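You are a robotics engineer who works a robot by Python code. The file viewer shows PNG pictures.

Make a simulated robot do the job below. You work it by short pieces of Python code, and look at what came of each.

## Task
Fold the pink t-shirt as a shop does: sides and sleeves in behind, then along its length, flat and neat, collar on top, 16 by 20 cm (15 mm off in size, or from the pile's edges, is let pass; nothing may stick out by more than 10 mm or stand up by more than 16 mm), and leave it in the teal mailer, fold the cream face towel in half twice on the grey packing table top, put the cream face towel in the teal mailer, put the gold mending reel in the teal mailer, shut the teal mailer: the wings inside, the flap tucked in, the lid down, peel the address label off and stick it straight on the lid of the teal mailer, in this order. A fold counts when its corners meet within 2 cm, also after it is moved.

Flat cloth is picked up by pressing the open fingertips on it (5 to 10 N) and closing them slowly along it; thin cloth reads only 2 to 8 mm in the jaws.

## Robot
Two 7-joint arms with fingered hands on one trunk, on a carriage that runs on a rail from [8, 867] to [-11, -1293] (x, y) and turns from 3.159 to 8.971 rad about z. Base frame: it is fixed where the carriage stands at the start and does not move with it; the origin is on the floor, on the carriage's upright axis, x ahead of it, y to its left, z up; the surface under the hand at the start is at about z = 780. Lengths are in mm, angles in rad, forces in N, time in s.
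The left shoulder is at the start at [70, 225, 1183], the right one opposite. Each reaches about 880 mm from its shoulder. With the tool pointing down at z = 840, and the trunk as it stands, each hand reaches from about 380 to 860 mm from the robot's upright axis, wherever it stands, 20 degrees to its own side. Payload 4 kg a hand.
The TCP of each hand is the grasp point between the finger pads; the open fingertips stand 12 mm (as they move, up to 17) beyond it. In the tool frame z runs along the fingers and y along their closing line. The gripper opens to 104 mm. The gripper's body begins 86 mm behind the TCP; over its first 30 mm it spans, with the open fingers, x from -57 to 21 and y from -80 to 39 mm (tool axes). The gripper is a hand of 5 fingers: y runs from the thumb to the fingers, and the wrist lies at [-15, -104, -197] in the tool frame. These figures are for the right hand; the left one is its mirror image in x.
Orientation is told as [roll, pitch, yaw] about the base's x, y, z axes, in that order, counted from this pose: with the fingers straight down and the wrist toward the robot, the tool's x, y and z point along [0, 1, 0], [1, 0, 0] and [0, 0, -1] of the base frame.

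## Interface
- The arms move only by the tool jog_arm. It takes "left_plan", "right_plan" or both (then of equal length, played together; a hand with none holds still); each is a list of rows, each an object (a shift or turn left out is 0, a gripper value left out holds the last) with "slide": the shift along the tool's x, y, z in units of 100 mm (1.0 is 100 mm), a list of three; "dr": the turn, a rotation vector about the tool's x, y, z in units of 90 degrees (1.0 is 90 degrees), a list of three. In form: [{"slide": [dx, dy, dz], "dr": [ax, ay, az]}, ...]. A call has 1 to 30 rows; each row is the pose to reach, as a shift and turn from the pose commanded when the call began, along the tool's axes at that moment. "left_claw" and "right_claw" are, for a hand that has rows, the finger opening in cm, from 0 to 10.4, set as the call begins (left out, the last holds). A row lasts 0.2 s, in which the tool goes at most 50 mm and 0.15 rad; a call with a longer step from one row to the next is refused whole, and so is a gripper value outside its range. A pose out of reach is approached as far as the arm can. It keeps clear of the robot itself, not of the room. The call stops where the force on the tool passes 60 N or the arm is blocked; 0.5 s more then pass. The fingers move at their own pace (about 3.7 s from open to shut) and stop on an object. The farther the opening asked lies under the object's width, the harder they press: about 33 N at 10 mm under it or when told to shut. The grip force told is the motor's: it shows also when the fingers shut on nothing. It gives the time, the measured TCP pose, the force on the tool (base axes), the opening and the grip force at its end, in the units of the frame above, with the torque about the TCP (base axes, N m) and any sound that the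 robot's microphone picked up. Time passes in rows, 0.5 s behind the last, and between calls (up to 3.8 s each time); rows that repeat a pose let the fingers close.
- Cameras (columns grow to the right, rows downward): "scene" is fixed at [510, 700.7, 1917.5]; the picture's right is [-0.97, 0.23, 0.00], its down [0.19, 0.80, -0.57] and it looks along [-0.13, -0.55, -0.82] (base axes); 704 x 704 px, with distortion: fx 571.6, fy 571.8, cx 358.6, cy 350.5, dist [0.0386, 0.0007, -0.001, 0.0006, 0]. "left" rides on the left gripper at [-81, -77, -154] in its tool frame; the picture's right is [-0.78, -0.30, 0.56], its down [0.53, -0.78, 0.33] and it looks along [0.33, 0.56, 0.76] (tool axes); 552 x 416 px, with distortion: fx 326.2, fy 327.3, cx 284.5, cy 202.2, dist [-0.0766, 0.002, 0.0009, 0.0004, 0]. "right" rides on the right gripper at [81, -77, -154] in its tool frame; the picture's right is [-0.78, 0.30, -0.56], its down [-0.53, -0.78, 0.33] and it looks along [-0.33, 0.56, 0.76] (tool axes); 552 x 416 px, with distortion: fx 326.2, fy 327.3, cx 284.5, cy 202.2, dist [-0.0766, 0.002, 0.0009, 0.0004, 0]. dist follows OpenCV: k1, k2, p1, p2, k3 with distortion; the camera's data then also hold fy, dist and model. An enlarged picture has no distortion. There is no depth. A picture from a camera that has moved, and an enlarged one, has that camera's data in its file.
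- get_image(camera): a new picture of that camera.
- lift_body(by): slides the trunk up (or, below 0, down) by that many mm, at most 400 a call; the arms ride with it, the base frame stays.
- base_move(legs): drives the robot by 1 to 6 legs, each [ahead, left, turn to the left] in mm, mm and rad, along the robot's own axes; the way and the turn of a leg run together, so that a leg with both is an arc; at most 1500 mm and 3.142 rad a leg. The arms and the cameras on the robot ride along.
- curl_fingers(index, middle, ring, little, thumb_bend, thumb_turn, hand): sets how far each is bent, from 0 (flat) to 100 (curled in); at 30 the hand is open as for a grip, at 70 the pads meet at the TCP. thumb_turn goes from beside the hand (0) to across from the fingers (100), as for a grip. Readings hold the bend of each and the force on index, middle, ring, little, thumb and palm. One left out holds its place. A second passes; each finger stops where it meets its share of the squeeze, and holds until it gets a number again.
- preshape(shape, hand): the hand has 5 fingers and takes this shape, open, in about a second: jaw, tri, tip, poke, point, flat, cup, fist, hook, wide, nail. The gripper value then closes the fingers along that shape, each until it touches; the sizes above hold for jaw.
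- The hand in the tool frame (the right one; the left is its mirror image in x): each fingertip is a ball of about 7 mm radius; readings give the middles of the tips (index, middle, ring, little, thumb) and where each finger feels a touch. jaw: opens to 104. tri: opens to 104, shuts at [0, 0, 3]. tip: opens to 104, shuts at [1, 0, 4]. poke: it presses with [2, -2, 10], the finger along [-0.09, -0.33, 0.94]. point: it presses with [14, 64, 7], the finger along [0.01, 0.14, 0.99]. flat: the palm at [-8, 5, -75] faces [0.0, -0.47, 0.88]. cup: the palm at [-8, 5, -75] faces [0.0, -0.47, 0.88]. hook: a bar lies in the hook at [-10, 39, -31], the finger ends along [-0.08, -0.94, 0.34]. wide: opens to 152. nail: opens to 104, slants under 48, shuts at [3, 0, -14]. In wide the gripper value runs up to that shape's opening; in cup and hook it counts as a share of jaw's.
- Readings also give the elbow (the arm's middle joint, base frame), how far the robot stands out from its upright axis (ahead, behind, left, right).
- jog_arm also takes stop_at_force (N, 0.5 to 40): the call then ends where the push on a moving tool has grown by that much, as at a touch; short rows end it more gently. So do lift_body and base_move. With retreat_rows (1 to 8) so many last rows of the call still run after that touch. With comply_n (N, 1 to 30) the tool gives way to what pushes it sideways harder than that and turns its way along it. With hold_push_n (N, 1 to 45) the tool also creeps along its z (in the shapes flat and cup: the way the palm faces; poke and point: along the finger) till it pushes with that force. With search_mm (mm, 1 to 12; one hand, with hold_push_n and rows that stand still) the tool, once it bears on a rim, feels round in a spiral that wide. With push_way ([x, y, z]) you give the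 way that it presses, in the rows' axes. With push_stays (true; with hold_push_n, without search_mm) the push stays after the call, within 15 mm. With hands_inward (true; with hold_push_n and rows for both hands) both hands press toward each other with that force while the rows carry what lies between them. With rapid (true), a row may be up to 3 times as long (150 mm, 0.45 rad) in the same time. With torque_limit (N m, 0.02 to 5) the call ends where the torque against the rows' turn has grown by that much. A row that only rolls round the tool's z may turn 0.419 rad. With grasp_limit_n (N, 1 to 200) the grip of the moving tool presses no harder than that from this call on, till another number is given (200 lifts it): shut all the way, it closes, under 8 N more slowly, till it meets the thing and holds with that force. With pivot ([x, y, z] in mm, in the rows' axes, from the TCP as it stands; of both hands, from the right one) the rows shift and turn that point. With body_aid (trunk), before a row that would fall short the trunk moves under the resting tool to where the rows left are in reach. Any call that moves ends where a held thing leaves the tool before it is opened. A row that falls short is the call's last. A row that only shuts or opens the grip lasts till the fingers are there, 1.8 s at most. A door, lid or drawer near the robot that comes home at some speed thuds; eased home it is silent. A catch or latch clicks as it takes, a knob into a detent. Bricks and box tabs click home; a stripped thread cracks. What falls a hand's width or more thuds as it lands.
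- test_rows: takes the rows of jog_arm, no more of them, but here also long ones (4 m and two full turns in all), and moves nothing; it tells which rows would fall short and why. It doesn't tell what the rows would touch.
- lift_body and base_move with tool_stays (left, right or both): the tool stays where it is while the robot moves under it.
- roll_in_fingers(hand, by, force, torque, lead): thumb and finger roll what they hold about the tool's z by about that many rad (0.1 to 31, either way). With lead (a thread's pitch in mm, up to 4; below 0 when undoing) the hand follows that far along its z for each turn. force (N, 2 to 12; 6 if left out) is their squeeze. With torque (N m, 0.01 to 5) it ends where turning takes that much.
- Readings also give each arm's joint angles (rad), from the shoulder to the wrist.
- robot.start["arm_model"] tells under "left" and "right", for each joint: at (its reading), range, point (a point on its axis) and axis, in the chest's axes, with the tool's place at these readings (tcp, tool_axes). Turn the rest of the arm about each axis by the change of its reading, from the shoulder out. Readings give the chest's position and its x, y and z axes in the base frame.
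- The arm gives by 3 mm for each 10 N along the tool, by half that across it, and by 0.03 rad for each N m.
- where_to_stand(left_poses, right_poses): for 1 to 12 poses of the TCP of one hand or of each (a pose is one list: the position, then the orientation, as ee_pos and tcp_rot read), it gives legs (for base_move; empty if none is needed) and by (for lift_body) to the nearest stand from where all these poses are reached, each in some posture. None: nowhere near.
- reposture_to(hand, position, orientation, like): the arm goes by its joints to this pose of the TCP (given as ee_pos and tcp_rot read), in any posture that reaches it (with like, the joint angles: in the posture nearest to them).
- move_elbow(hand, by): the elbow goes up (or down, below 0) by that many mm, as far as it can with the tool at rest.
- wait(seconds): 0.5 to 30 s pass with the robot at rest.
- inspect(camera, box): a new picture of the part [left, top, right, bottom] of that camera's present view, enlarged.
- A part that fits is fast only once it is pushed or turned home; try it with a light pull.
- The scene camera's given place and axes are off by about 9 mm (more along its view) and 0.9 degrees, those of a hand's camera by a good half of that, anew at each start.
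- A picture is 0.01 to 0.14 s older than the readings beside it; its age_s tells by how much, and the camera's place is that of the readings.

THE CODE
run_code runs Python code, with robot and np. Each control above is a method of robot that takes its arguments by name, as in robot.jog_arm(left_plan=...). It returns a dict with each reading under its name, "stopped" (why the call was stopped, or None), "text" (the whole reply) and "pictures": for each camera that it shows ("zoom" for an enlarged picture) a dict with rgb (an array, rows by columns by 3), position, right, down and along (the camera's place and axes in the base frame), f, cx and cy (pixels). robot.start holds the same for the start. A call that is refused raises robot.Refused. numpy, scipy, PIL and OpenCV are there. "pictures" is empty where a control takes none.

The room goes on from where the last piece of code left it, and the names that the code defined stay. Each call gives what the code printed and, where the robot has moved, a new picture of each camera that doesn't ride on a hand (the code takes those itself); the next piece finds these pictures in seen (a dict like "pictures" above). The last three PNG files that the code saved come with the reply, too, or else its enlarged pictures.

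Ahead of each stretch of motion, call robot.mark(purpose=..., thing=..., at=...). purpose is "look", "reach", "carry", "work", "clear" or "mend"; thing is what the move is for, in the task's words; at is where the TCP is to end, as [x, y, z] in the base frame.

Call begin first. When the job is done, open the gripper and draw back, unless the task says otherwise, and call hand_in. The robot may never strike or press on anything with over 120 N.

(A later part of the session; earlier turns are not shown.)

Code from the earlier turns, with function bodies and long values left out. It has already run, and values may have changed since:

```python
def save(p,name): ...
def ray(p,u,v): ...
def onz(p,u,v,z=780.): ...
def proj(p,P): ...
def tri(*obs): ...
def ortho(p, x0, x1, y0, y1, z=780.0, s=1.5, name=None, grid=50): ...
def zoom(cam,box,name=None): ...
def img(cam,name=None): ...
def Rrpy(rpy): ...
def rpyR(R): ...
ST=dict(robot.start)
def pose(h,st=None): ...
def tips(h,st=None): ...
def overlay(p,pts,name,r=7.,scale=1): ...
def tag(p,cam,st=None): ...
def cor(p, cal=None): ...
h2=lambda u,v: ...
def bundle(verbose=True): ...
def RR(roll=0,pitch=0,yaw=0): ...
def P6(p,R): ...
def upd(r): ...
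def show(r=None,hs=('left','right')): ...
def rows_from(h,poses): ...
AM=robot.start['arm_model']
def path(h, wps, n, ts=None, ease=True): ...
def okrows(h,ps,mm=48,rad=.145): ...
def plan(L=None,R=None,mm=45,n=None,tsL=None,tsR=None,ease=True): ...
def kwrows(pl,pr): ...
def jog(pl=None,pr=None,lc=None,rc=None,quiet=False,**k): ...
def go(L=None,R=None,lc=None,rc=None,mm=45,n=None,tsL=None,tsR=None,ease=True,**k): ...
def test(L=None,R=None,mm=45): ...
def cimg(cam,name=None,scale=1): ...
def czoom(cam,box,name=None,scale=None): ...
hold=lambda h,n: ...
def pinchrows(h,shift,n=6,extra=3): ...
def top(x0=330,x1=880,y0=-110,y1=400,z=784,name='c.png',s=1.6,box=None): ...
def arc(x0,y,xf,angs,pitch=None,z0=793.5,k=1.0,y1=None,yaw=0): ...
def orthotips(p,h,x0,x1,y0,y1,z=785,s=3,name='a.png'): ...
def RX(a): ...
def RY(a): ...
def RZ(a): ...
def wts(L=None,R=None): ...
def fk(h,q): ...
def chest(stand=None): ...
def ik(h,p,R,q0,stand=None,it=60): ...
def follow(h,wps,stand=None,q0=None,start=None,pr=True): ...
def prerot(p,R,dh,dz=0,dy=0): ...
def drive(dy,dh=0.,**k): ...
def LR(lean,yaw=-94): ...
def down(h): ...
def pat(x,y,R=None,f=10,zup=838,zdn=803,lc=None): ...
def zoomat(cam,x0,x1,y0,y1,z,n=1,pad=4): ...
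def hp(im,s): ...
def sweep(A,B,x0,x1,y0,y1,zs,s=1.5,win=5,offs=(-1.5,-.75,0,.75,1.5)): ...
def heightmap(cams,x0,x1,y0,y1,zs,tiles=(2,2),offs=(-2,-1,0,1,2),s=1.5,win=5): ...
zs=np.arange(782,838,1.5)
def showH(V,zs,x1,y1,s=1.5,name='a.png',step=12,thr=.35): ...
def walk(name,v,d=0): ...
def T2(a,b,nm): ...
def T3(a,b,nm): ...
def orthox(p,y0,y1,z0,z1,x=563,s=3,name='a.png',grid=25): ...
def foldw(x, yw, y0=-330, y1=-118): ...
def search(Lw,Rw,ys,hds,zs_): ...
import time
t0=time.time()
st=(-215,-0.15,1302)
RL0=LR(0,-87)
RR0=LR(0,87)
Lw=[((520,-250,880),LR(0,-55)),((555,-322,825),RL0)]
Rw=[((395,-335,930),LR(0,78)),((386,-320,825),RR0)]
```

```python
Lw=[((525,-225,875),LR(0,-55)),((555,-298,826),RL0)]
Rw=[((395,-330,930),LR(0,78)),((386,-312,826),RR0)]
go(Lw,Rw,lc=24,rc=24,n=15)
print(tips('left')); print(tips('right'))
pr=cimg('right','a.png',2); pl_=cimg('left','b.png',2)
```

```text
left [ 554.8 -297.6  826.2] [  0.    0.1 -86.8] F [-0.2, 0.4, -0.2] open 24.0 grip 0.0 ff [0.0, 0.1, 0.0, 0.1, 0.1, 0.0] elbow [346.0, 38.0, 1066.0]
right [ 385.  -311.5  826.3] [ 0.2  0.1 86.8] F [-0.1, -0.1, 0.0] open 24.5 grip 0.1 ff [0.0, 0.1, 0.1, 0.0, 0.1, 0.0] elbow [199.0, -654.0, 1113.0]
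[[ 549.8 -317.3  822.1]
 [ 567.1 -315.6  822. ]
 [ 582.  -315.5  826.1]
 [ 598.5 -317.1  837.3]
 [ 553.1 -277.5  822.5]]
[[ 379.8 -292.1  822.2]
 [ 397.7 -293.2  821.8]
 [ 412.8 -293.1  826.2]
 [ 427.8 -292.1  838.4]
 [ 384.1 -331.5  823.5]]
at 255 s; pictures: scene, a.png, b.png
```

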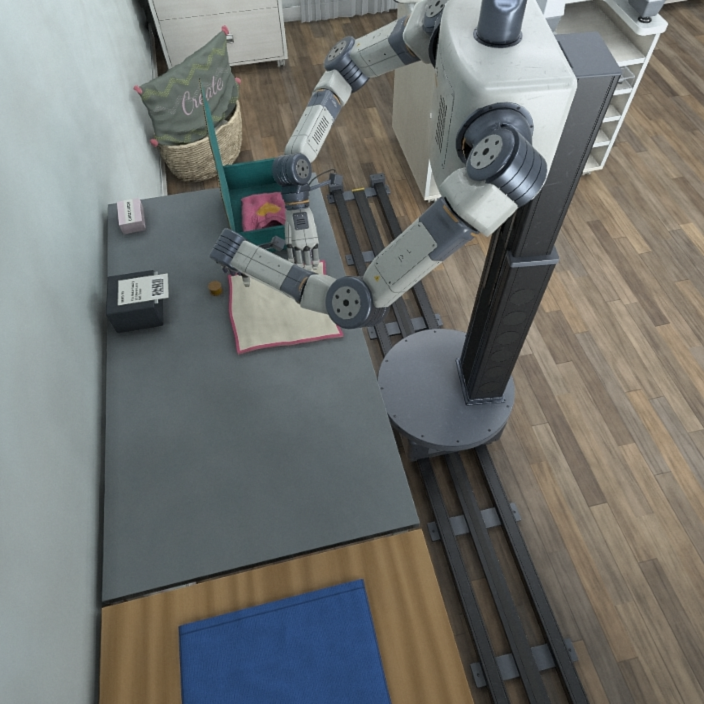

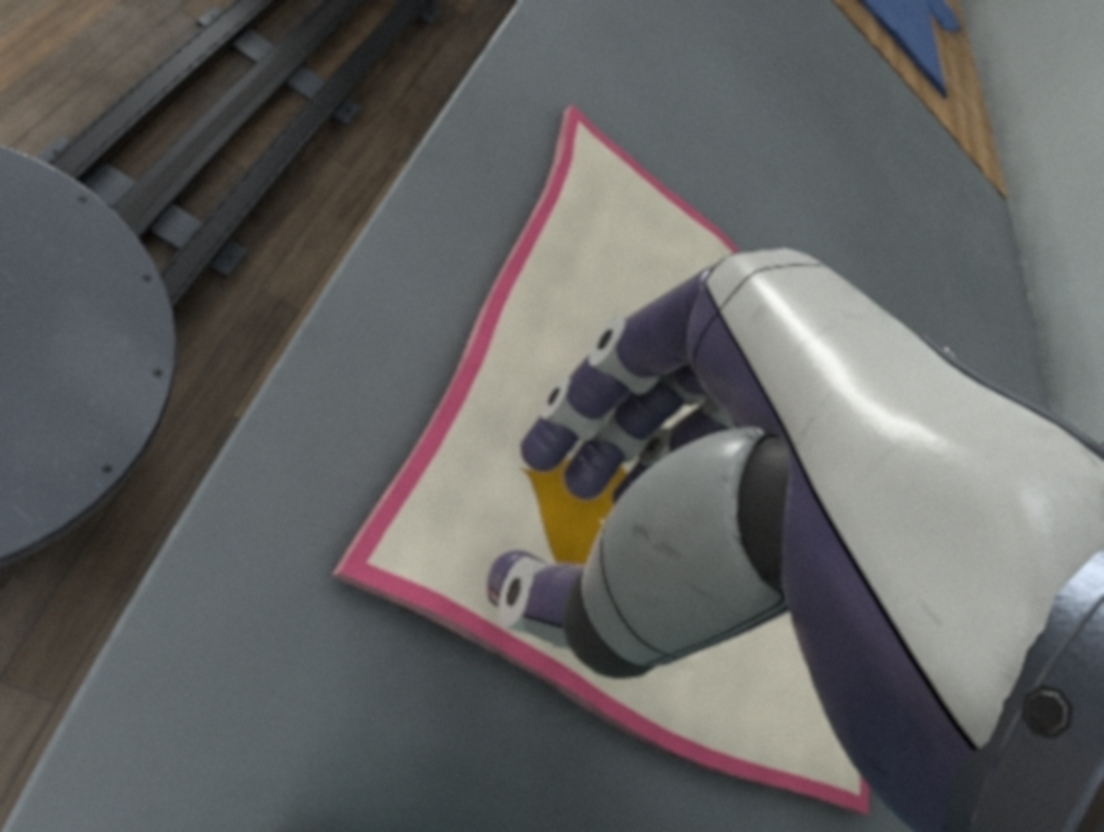

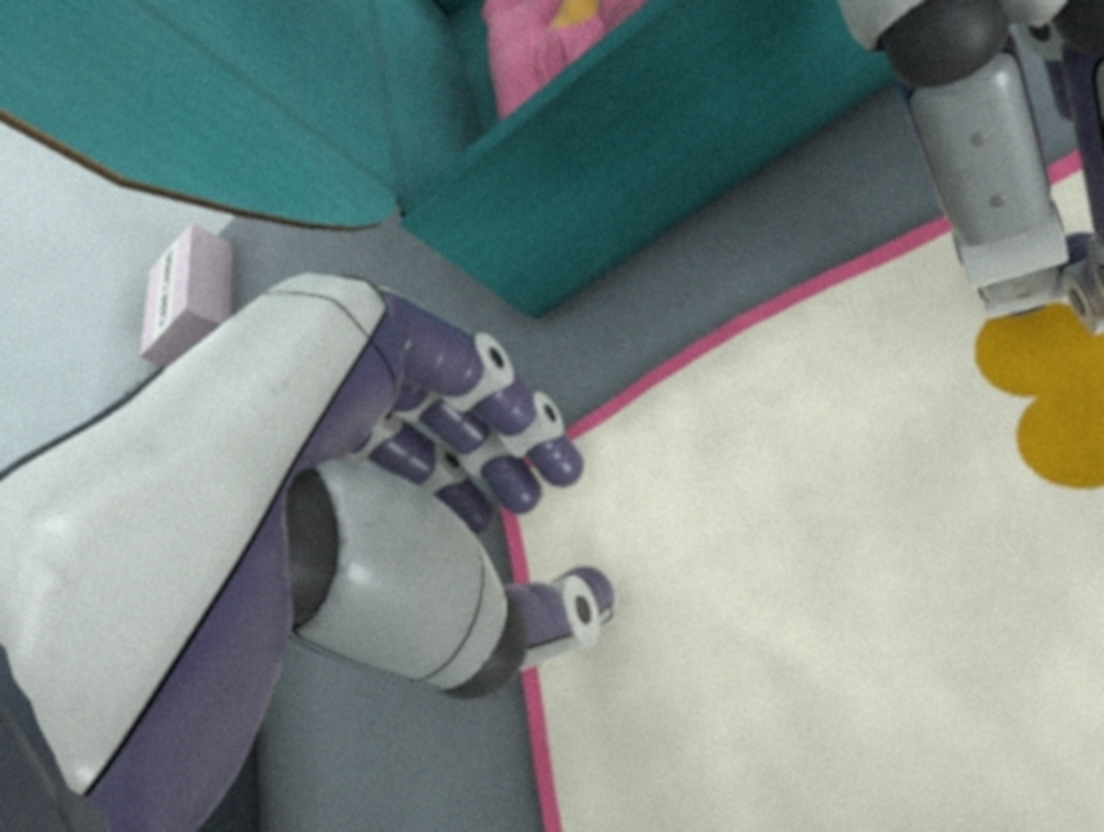

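```python
orthotips(pr,['left','right'],330,630,-400,-80,z=785.5,s=2.6,name='a.png')
orthotips(pl_,['left','right'],380,660,-430,-200,z=785.5,s=3,name='b.png')
c=cor(pl_)
for u,v in [(0,112),(122,181),(230,208),(320,225),(375,226),(398,208)]:
    o,d=ray(c,*h2(u,v)) if isinstance(ray(c,*h2(u,v)),tuple) else (np.array(c['position']),ray(c,*h2(u,v)))
    print([np.round(o+d*(x-o[0])/d[0]) for x in (562,566)])
print('wall foot',onz(c,*h2(537,317),781))
```

```text
[array([ 562., -349.,  970.]), array([ 566., -355.,  970.])]
[array([ 562., -349.,  948.]), array([ 566., -354.,  946.])]
[array([ 562., -360.,  924.]), array([ 566., -366.,  922.])]
[array([ 562., -375.,  898.]), array([ 566., -381.,  895.])]
[array([ 562., -391.,  877.]), array([ 566., -398.,  873.])]
[array([ 562., -411.,  865.]), array([ 566., -419.,  860.])]
wall foot [ 564.5 -411.   781. ]
at 255 s; pictures: a.png, b.png
```

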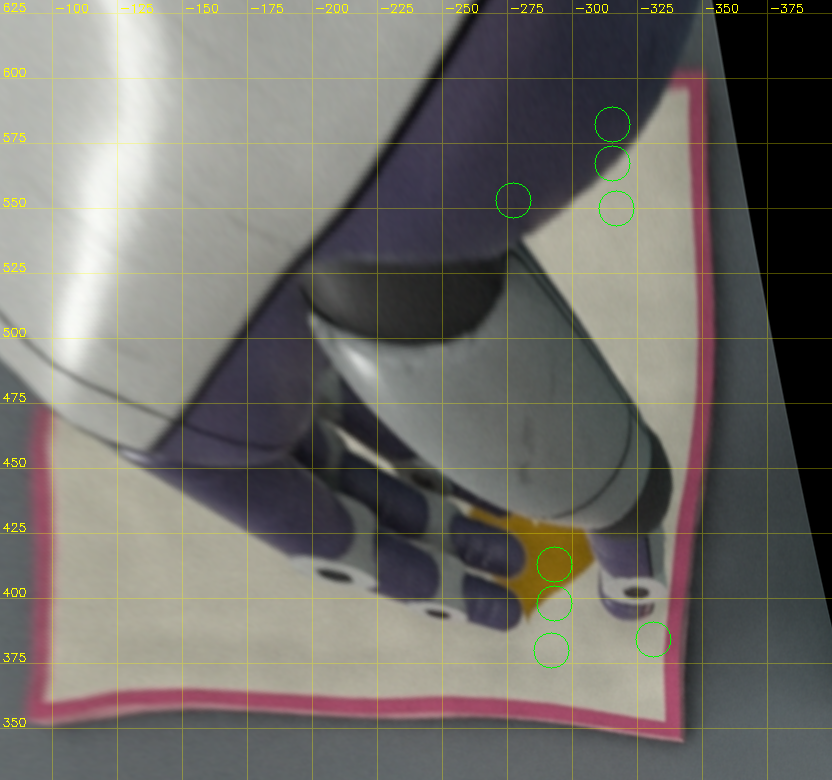

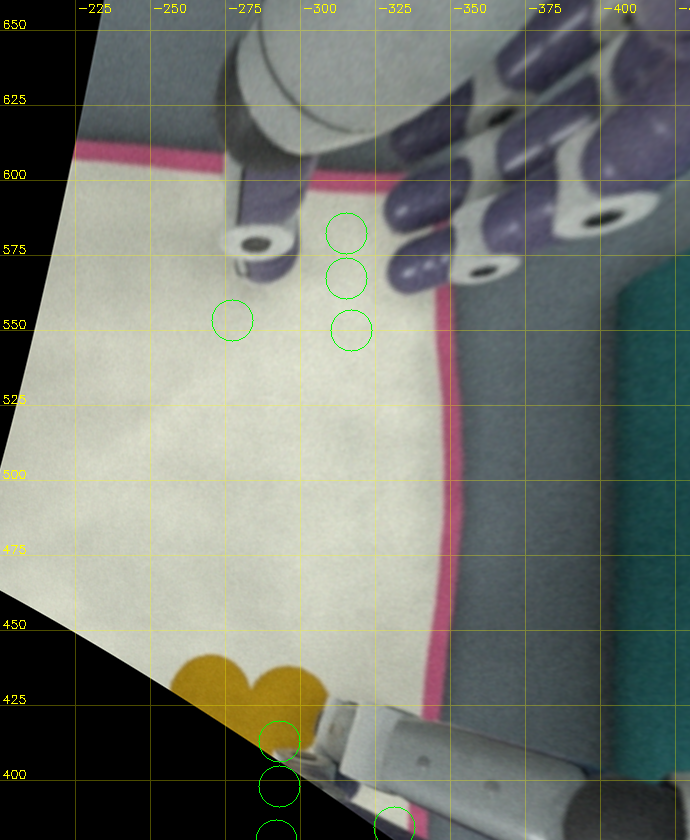

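```python
go([((555,-322,808),RL0),((555,-331,798),RL0)],[((385,-320,808),RR0),((385,-321.5,798),RR0)],n=5)
jog(hold('left',5),hold('right',5),hold_push_n=6.5)
jog(hold('left',7),hold('right',7),lc=0,rc=0,hold_push_n=7,grasp_limit_n=15)
pr=czoom('right',[150,150,400,340],'a.png'); pl_=czoom('left',[120,60,420,330],'b.png')
```

```text
left [ 555.  -331.   797.6] [ -0.2   0.1 -87.4] F [-0.2, 0.1, 0.0] open 24.0 grip 0.1 ff [0.0, 0.0, 0.0, 0.1, 0.0, 0.1] elbow [345.0, -4.0, 1066.0]
right [ 385.9 -321.9  797.5] [-0.4  0.2 87.3] F [-0.1, 0.0, -0.1] open 24.5 grip 0.0 ff [0.1, 0.0, 0.1, 0.1, 0.0, 0.0] elbow [193.0, -651.0, 1104.0]
left [ 555.2 -331.7  794.1] [  0.1  -0.1 -87.4] F [-0.3, 1.3, 6.2] open 24.8 grip 0.0 ff [0.1, 0.1, 0.1, 0.0, 0.0, 0.0] elbow [344.0, -8.0, 1066.0]
right [ 386.  -320.6  793.7] [-0.3 -0.4 87.2] F [-0.8, -1.4, 7.6] open 23.2 grip 0.0 ff [0.0, 0.1, 0.0, 0.0, 0.1, 0.0] elbow [193.0, -649.0, 1101.0]
left [ 555.1 -332.3  795.3] [  0.1  -0.2 -87.4] F [0.5, 0.0, 5.6] open 0.0 grip 15.1 ff [0.0, 0.1, 0.0, 0.0, 0.1, 0.0] elbow [344.0, -7.0, 1065.0]
right [ 386.1 -320.1  793.1] [-0.3 -0.3 87.2] F [-0.2, -0.5, 6.6] open 0.0 grip 15.6 ff [0.1, 0.0, 0.0, 0.1, 0.0, 0.0] elbow [193.0, -649.0, 1100.0]
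at 261 s; pictures: scene, a.png, b.png
```

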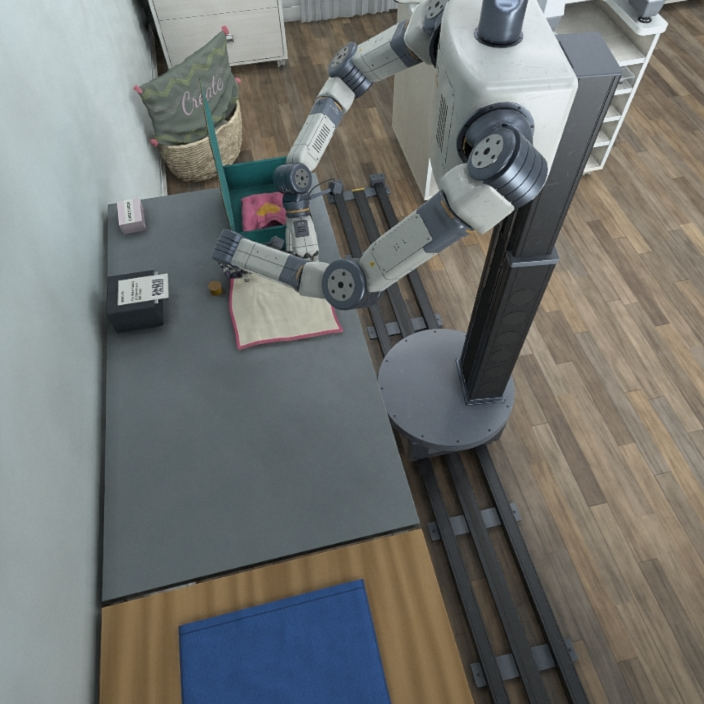

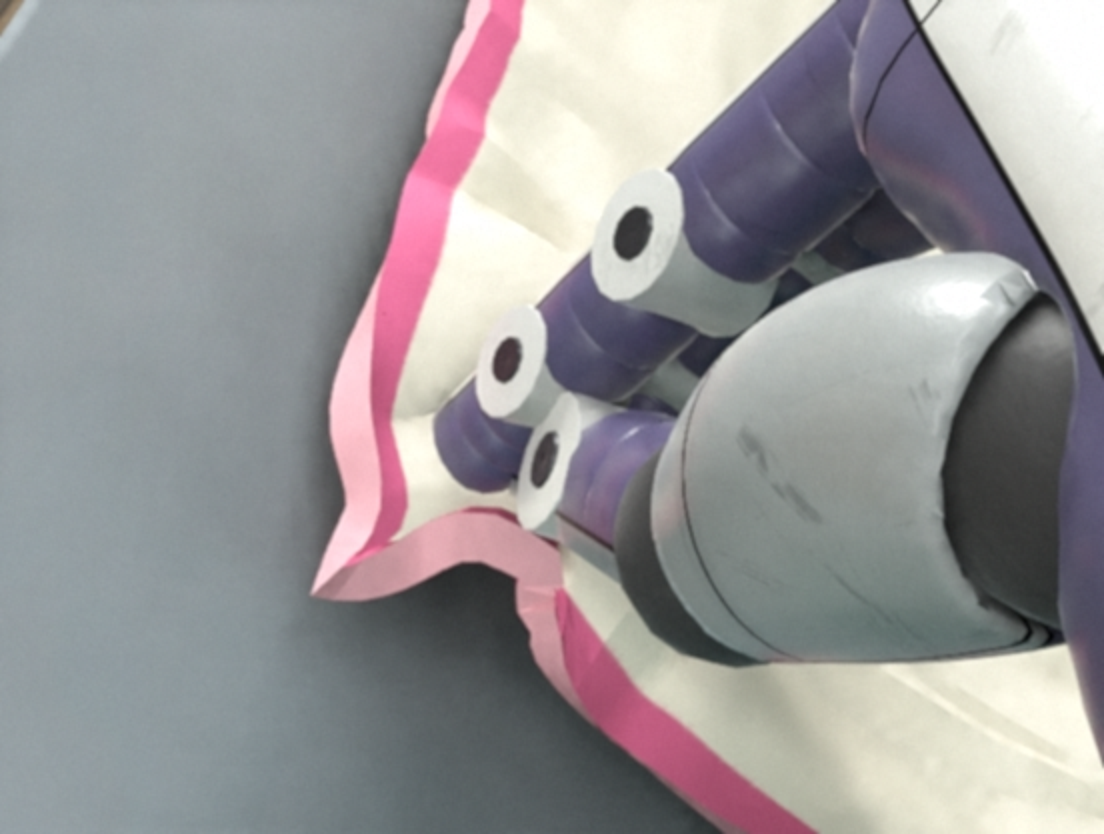

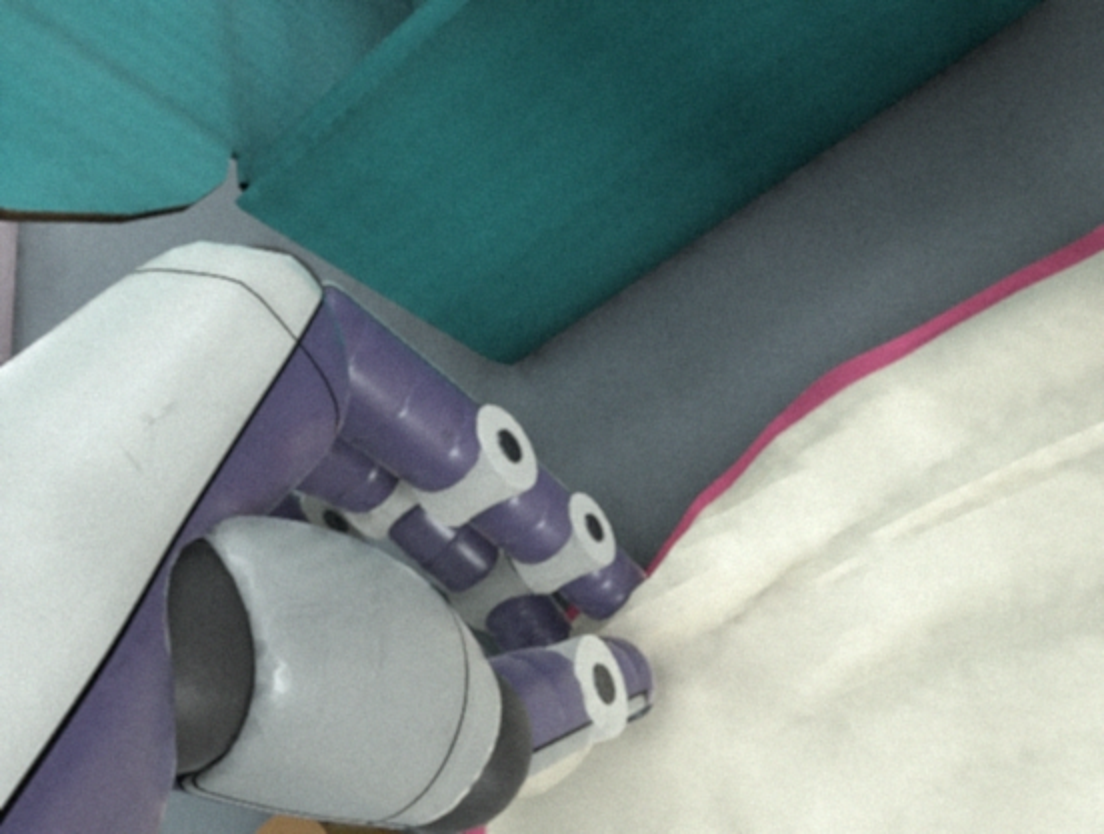

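```python
robot.mark(purpose='work',thing='cream face towel',at=[557,-130,825])
def tw(y,z,ln,dx=0): return ((555+dx,y-9,z),LR(ln,-87)),((386+dx,y,z),LR(ln,87))
w=[tw(-303,826,-7,0),tw(-265,856,-16,1),tw(-215,866,-27,2.5)]
go([a for a,b in w],[b for a,b in w],n=10)
top(320,680,-380,-20,785.5,'c.png',2.4)
pr=cimg('right','a.png',2); pl_=cimg('left','b.png',2)
```

```text
left [ 556.7 -222.4  862.2] [ -1.7 -26.9 -86.2] F [-0.9, -0.2, -0.3] open 0.0 grip 15.4 ff [0.0, 0.0, 0.0, 0.0, 0.1, 0.0] elbow [289.0, 116.0, 1034.0]
right [ 388.5 -215.3  862.2] [-1.6 27.  86.3] F [-0.3, -0.3, -0.3] open 0.0 grip 3.1 ff [0.0, 0.1, 0.0, 0.0, 0.1, 0.0] elbow [300.0, -524.0, 1114.0]
at 264 s; pictures: scene, c.png, a.png, b.png
```

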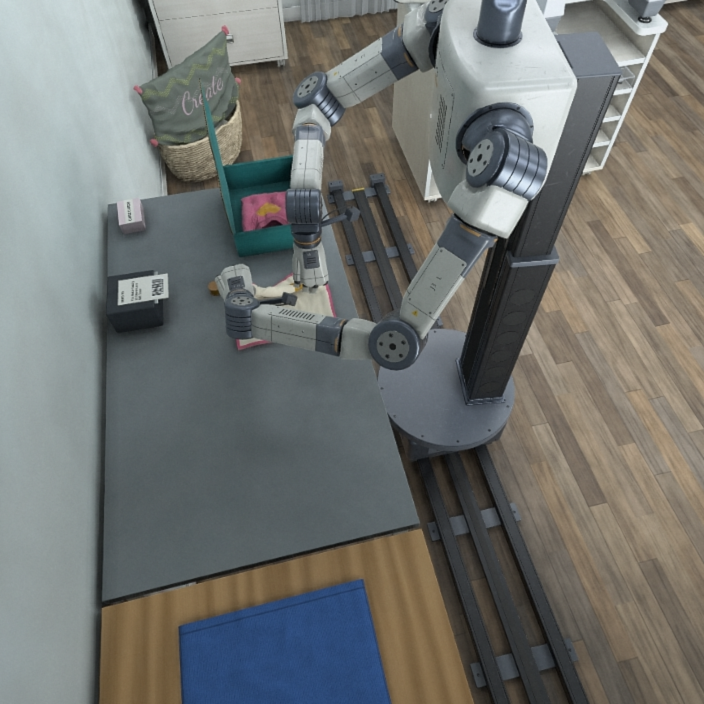

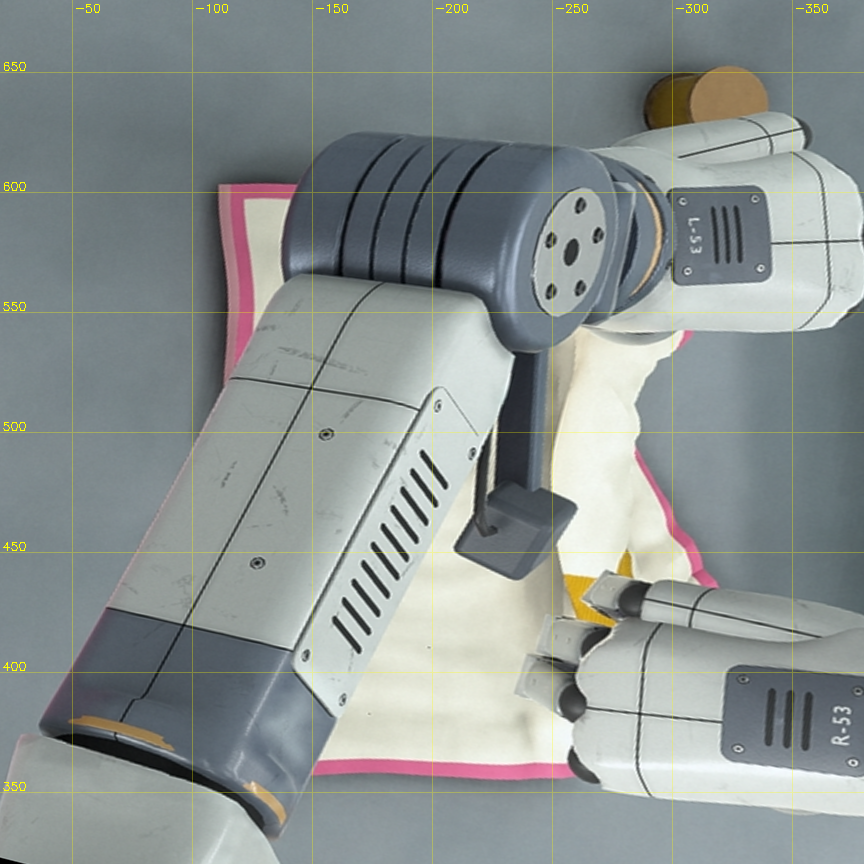

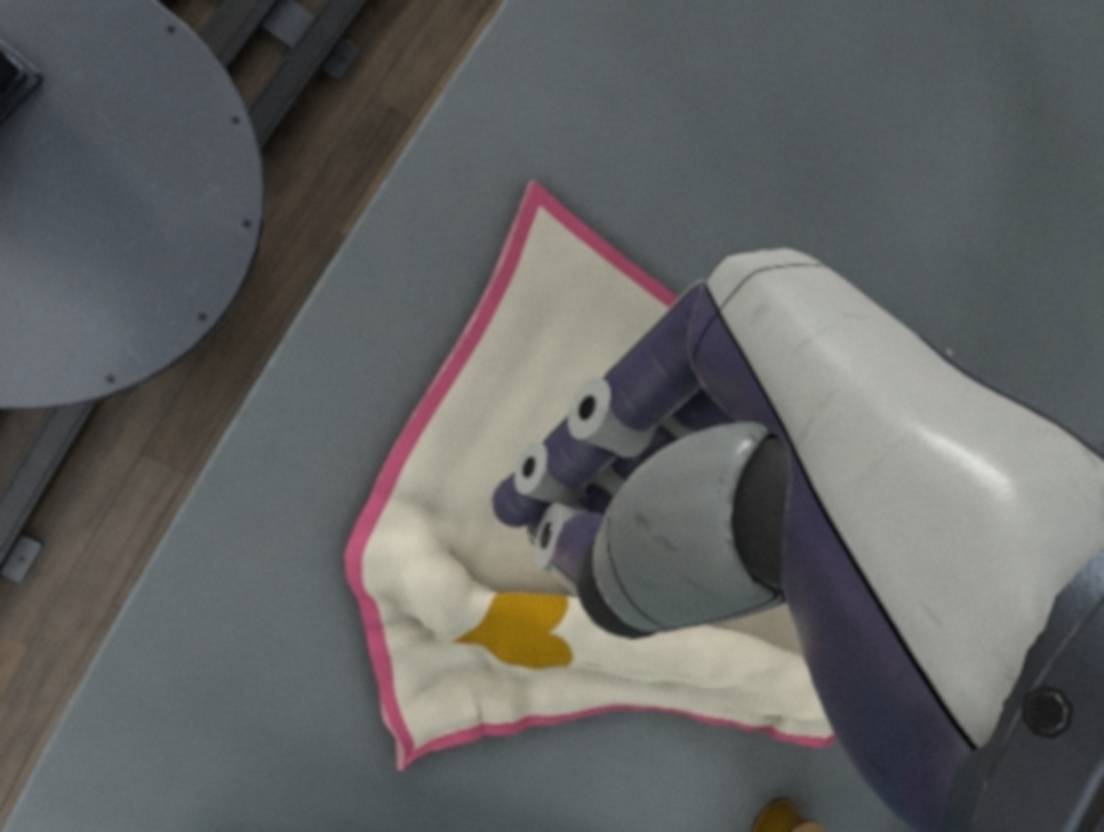

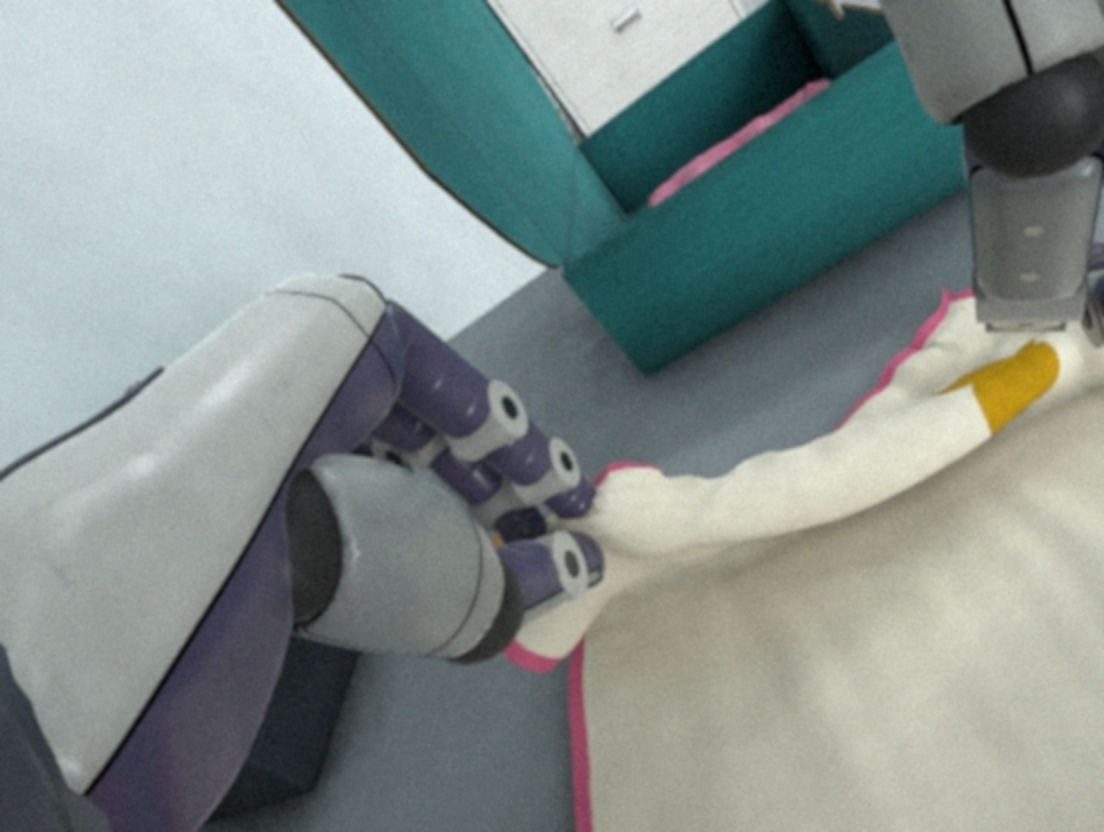

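```python
print(ST['right_fingertips'],ST['right_bend'],ST['left_fingertips'],ST['left_bend'])
zr=czoom('right',[150,230,450,416],'a.png')
orthotips(pr,[],320,630,-380,-80,z=786,s=2.8,name='b.png')
zl=czoom('left',[240,190,380,350],'c.png')
```

```text
[[8.0, -0.1, 3.4], [-13.3, 4.4, 4.9], [-26.3, 3.7, 0.0], [-42.4, 5.9, -11.7], [-3.7, -1.4, -1.0]] [71.0, 70.0, 71.0, 71.0, 73.0, 100.0] [[-6.1, 6.2, 5.8], [11.6, 0.9, 4.0], [28.0, -0.5, 1.2], [43.3, 3.0, -11.8], [-1.7, -9.5, 2.9]] [68.0, 71.0, 72.0, 72.0, 69.0, 100.0]
at 264 s; pictures: a.png, b.png, c.png
```

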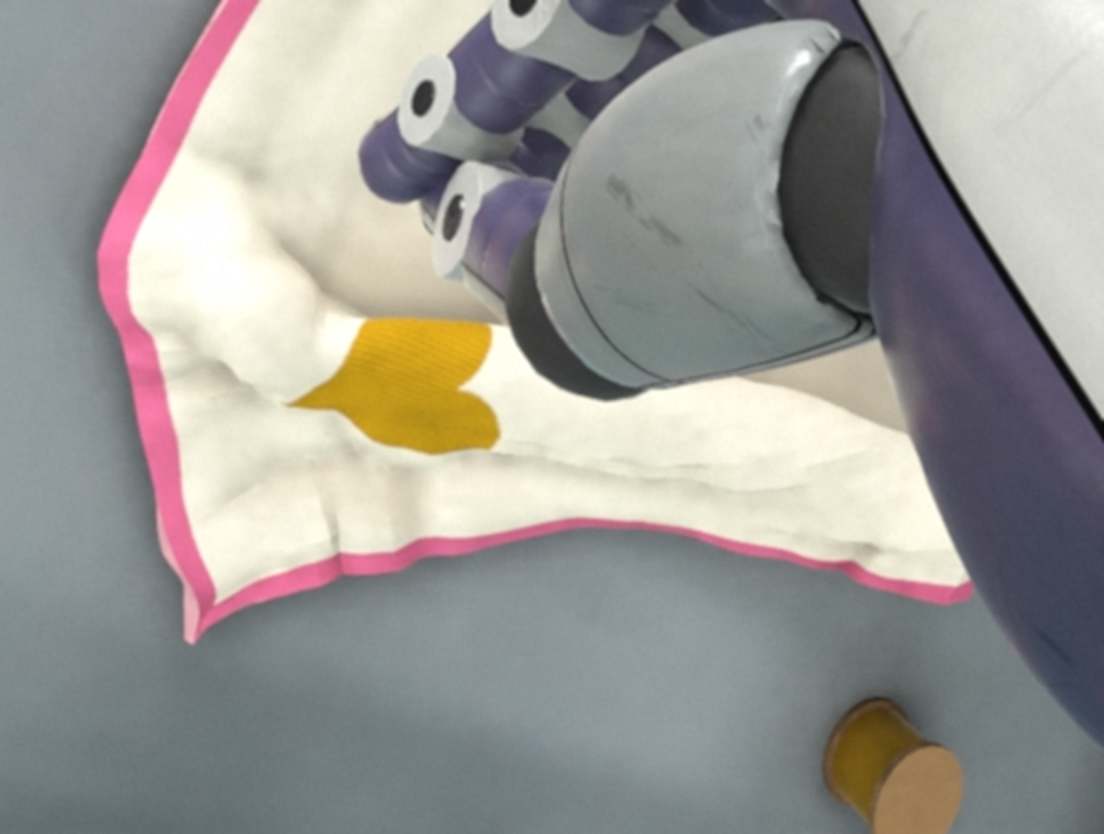

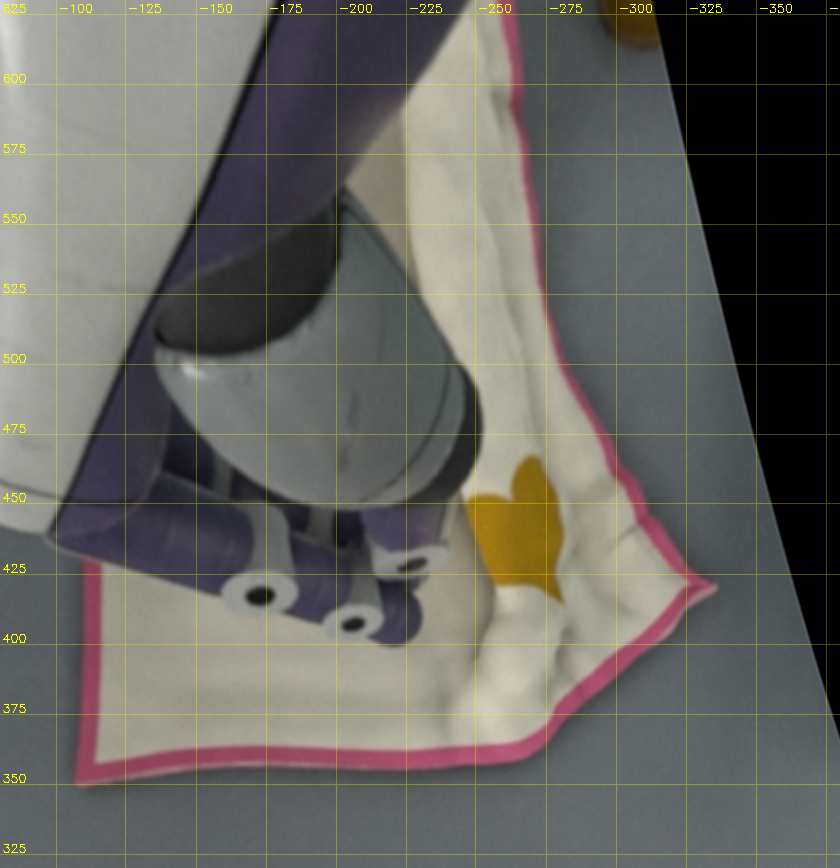

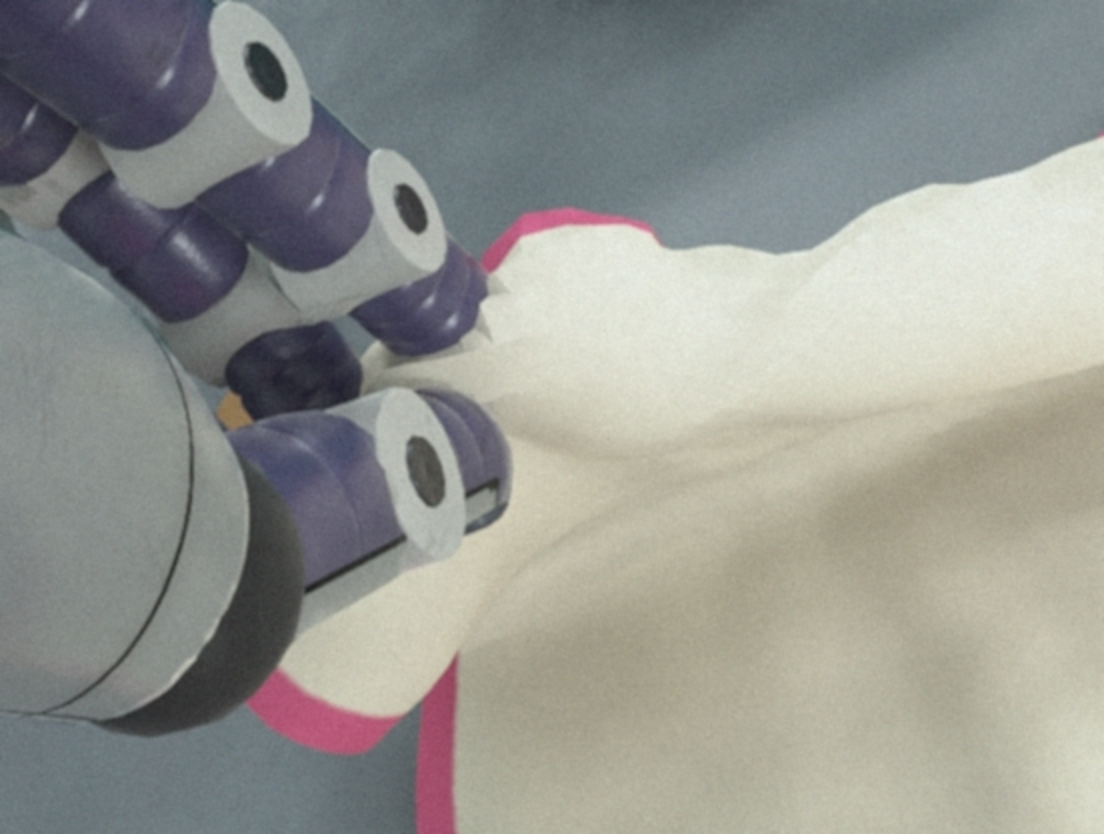

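```python
print(tri((cor(pl_),*h2(946,291)),(cor(zr),*h2(197,636))))
print(tri((cor(pl_),*h2(940,392)),(cor(zr),*h2(287,405))))
V=heightmap(('left','right'),385,469,-335,-263,zs,tiles=(1,1),offs=(-1.5,0,1.5))
Hh,C=showH(V,zs,469,-263,step=8)
```

```text
(array([ 420.3, -333. ,  788.1]), [0.4, 0.4])
(array([ 434.6, -295.5,  764. ]), [12.2, 12.2])
{-1.5: 0.446, 0: 0.486, 1.5: 0.461}
   y -267 -275 -283 -291 -299 -307 -315 -323 -331
 465  834  833  789  789  789  788  789  785  783
 457    .    .  825  789  789  791  791  821  783
 449    .    .    .  791  789  789  791  822  822
 441    .  792  791  791  789  789  791  789  788
 433    .  792  792  791  791  789  789  789  788
 425    .  792  792    .    .    .  788  788  786
 417    .  792  791    .    .    .    .    .    .
 409    .    .    .    .    .    .    .    .    .
 401    .    .    .    .    .    .    .    .    .
 393    .    .  837  837    .    .    .    .    .
at 264 s; pictures: a.png
```

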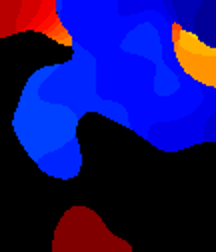

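```python
robot.mark(purpose='mend',thing='cream face towel',at=[420,-299,794])
go(R=[((408,-280,850),LR(-8,87)),((420,-299,822),RR0),((420,-299,799),RR0)],rc=28,n=10)
print(tips('right'))
jog(None,hold('right',5),hold_push_n=6.5)
jog(None,hold('right',7),rc=0,hold_push_n=7,grasp_limit_n=11)
print(ST['right_fingertips'])
pr=czoom('right',[150,150,400,340],'a.png')
```

```text
right [ 419.8 -299.9  798.7] [ 0.4  0.3 87.2] F [-0.3, 0.0, 0.2] open 27.7 grip 0.1 ff [0.0, 0.0, 0.0, 0.0, 0.0, 0.0] elbow [217.0, -622.0, 1094.0]
[[ 414.9 -277.7  794.5]
 [ 432.  -279.6  794.8]
 [ 449.  -278.9  798.1]
 [ 463.9 -277.5  810.5]
 [ 418.7 -321.4  795.2]]
right [ 420.2 -298.9  793.8] [ 0.   0.  87.3] F [-1.4, -0.9, 6.0] open 29.1 grip 0.0 ff [0.1, 0.1, 0.0, 0.0, 0.0, 0.1] elbow [216.0, -619.0, 1091.0]
right [ 421.1 -298.6  794.5] [-0.1  0.1 87.3] F [0.5, -0.2, 7.4] open 0.0 grip 10.8 ff [0.1, 0.0, 0.0, 0.0, 0.1, 0.0] elbow [216.0, -619.0, 1091.0]
[[6.0, 3.1, 4.9], [-10.8, 4.1, 4.4], [-27.4, 0.3, 1.0], [-43.5, 1.9, -12.3], [0.1, -11.6, 4.4]]
at 271 s; pictures: scene, a.png
```

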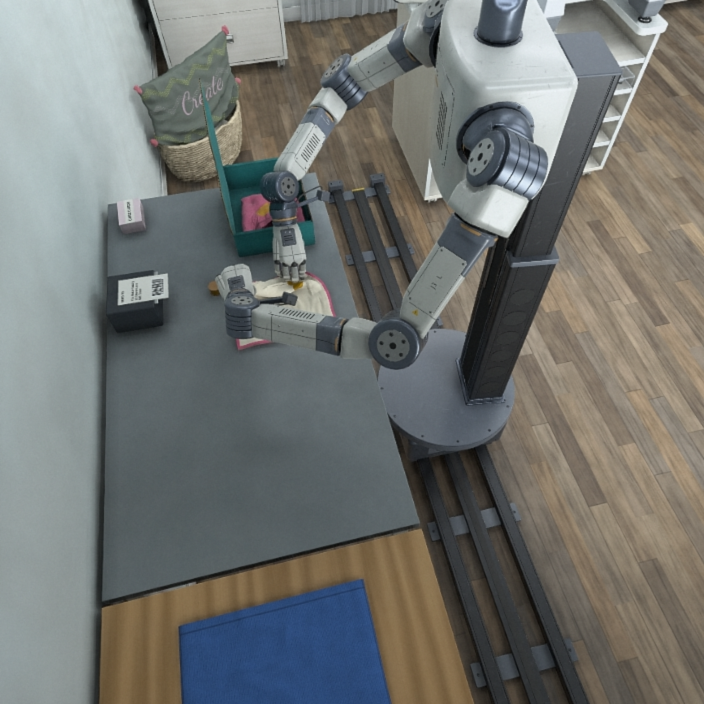

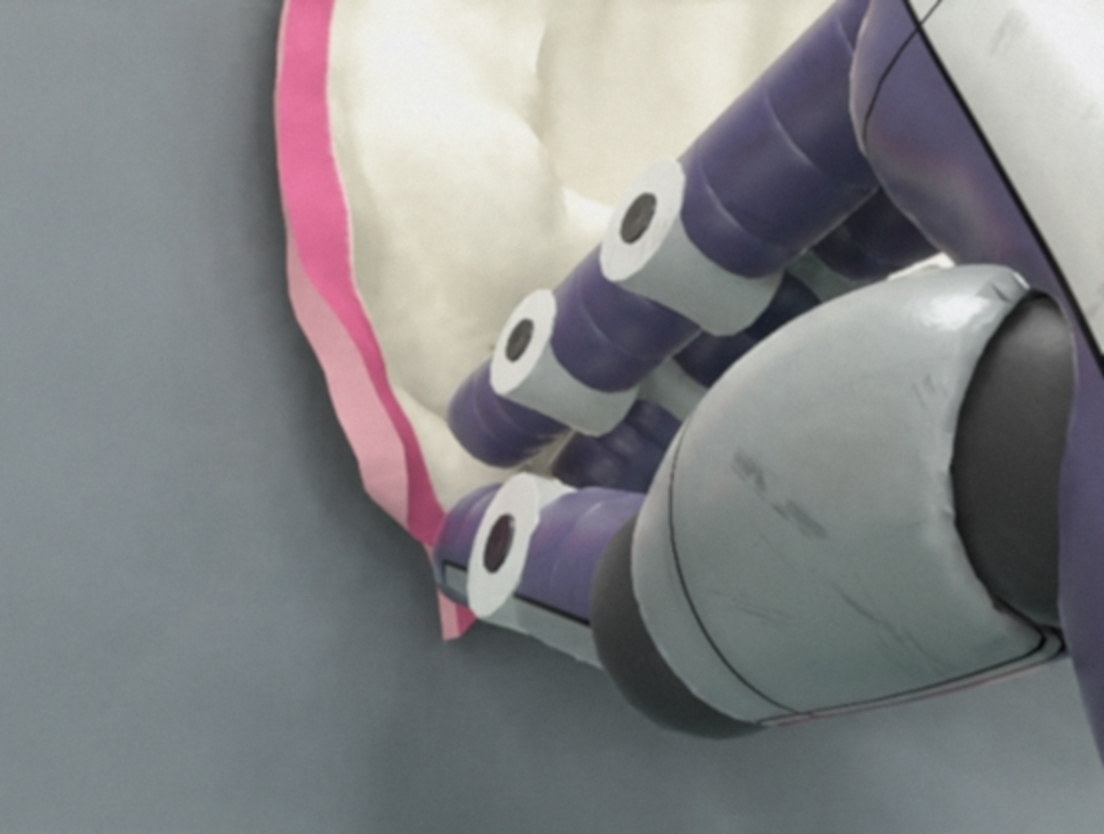

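```python
robot.mark(purpose='work',thing='cream face towel',at=[384,-218,860])
go(R=[((412,-290,822),LR(-5,82)),((396,-258,850),LR(-16,72)),((384,-220,860),LR(-27,65))],n=10)
print(ST['right_fingertips'])
pr=cimg('right','a.png',2); pl_=cimg('left','b.png',2)
orthotips(pr,[],320,630,-380,-80,z=786,s=2.8,name='c.png')
```

```text
right [ 383.6 -221.   856.9] [-12.2  24.3  62.3] F [-0.1, -0.2, -0.5] open 0.0 grip 11.1 ff [0.0, 0.1, 0.0, 0.0, 0.0, 0.1] elbow [271.0, -531.0, 1082.0]
[[6.3, 2.2, 5.0], [-10.8, 4.1, 4.4], [-27.4, 0.3, 1.0], [-43.5, 1.9, -12.3], [0.1, -11.6, 4.4]]
at 273 s; pictures: scene, a.png, b.png, c.png
```

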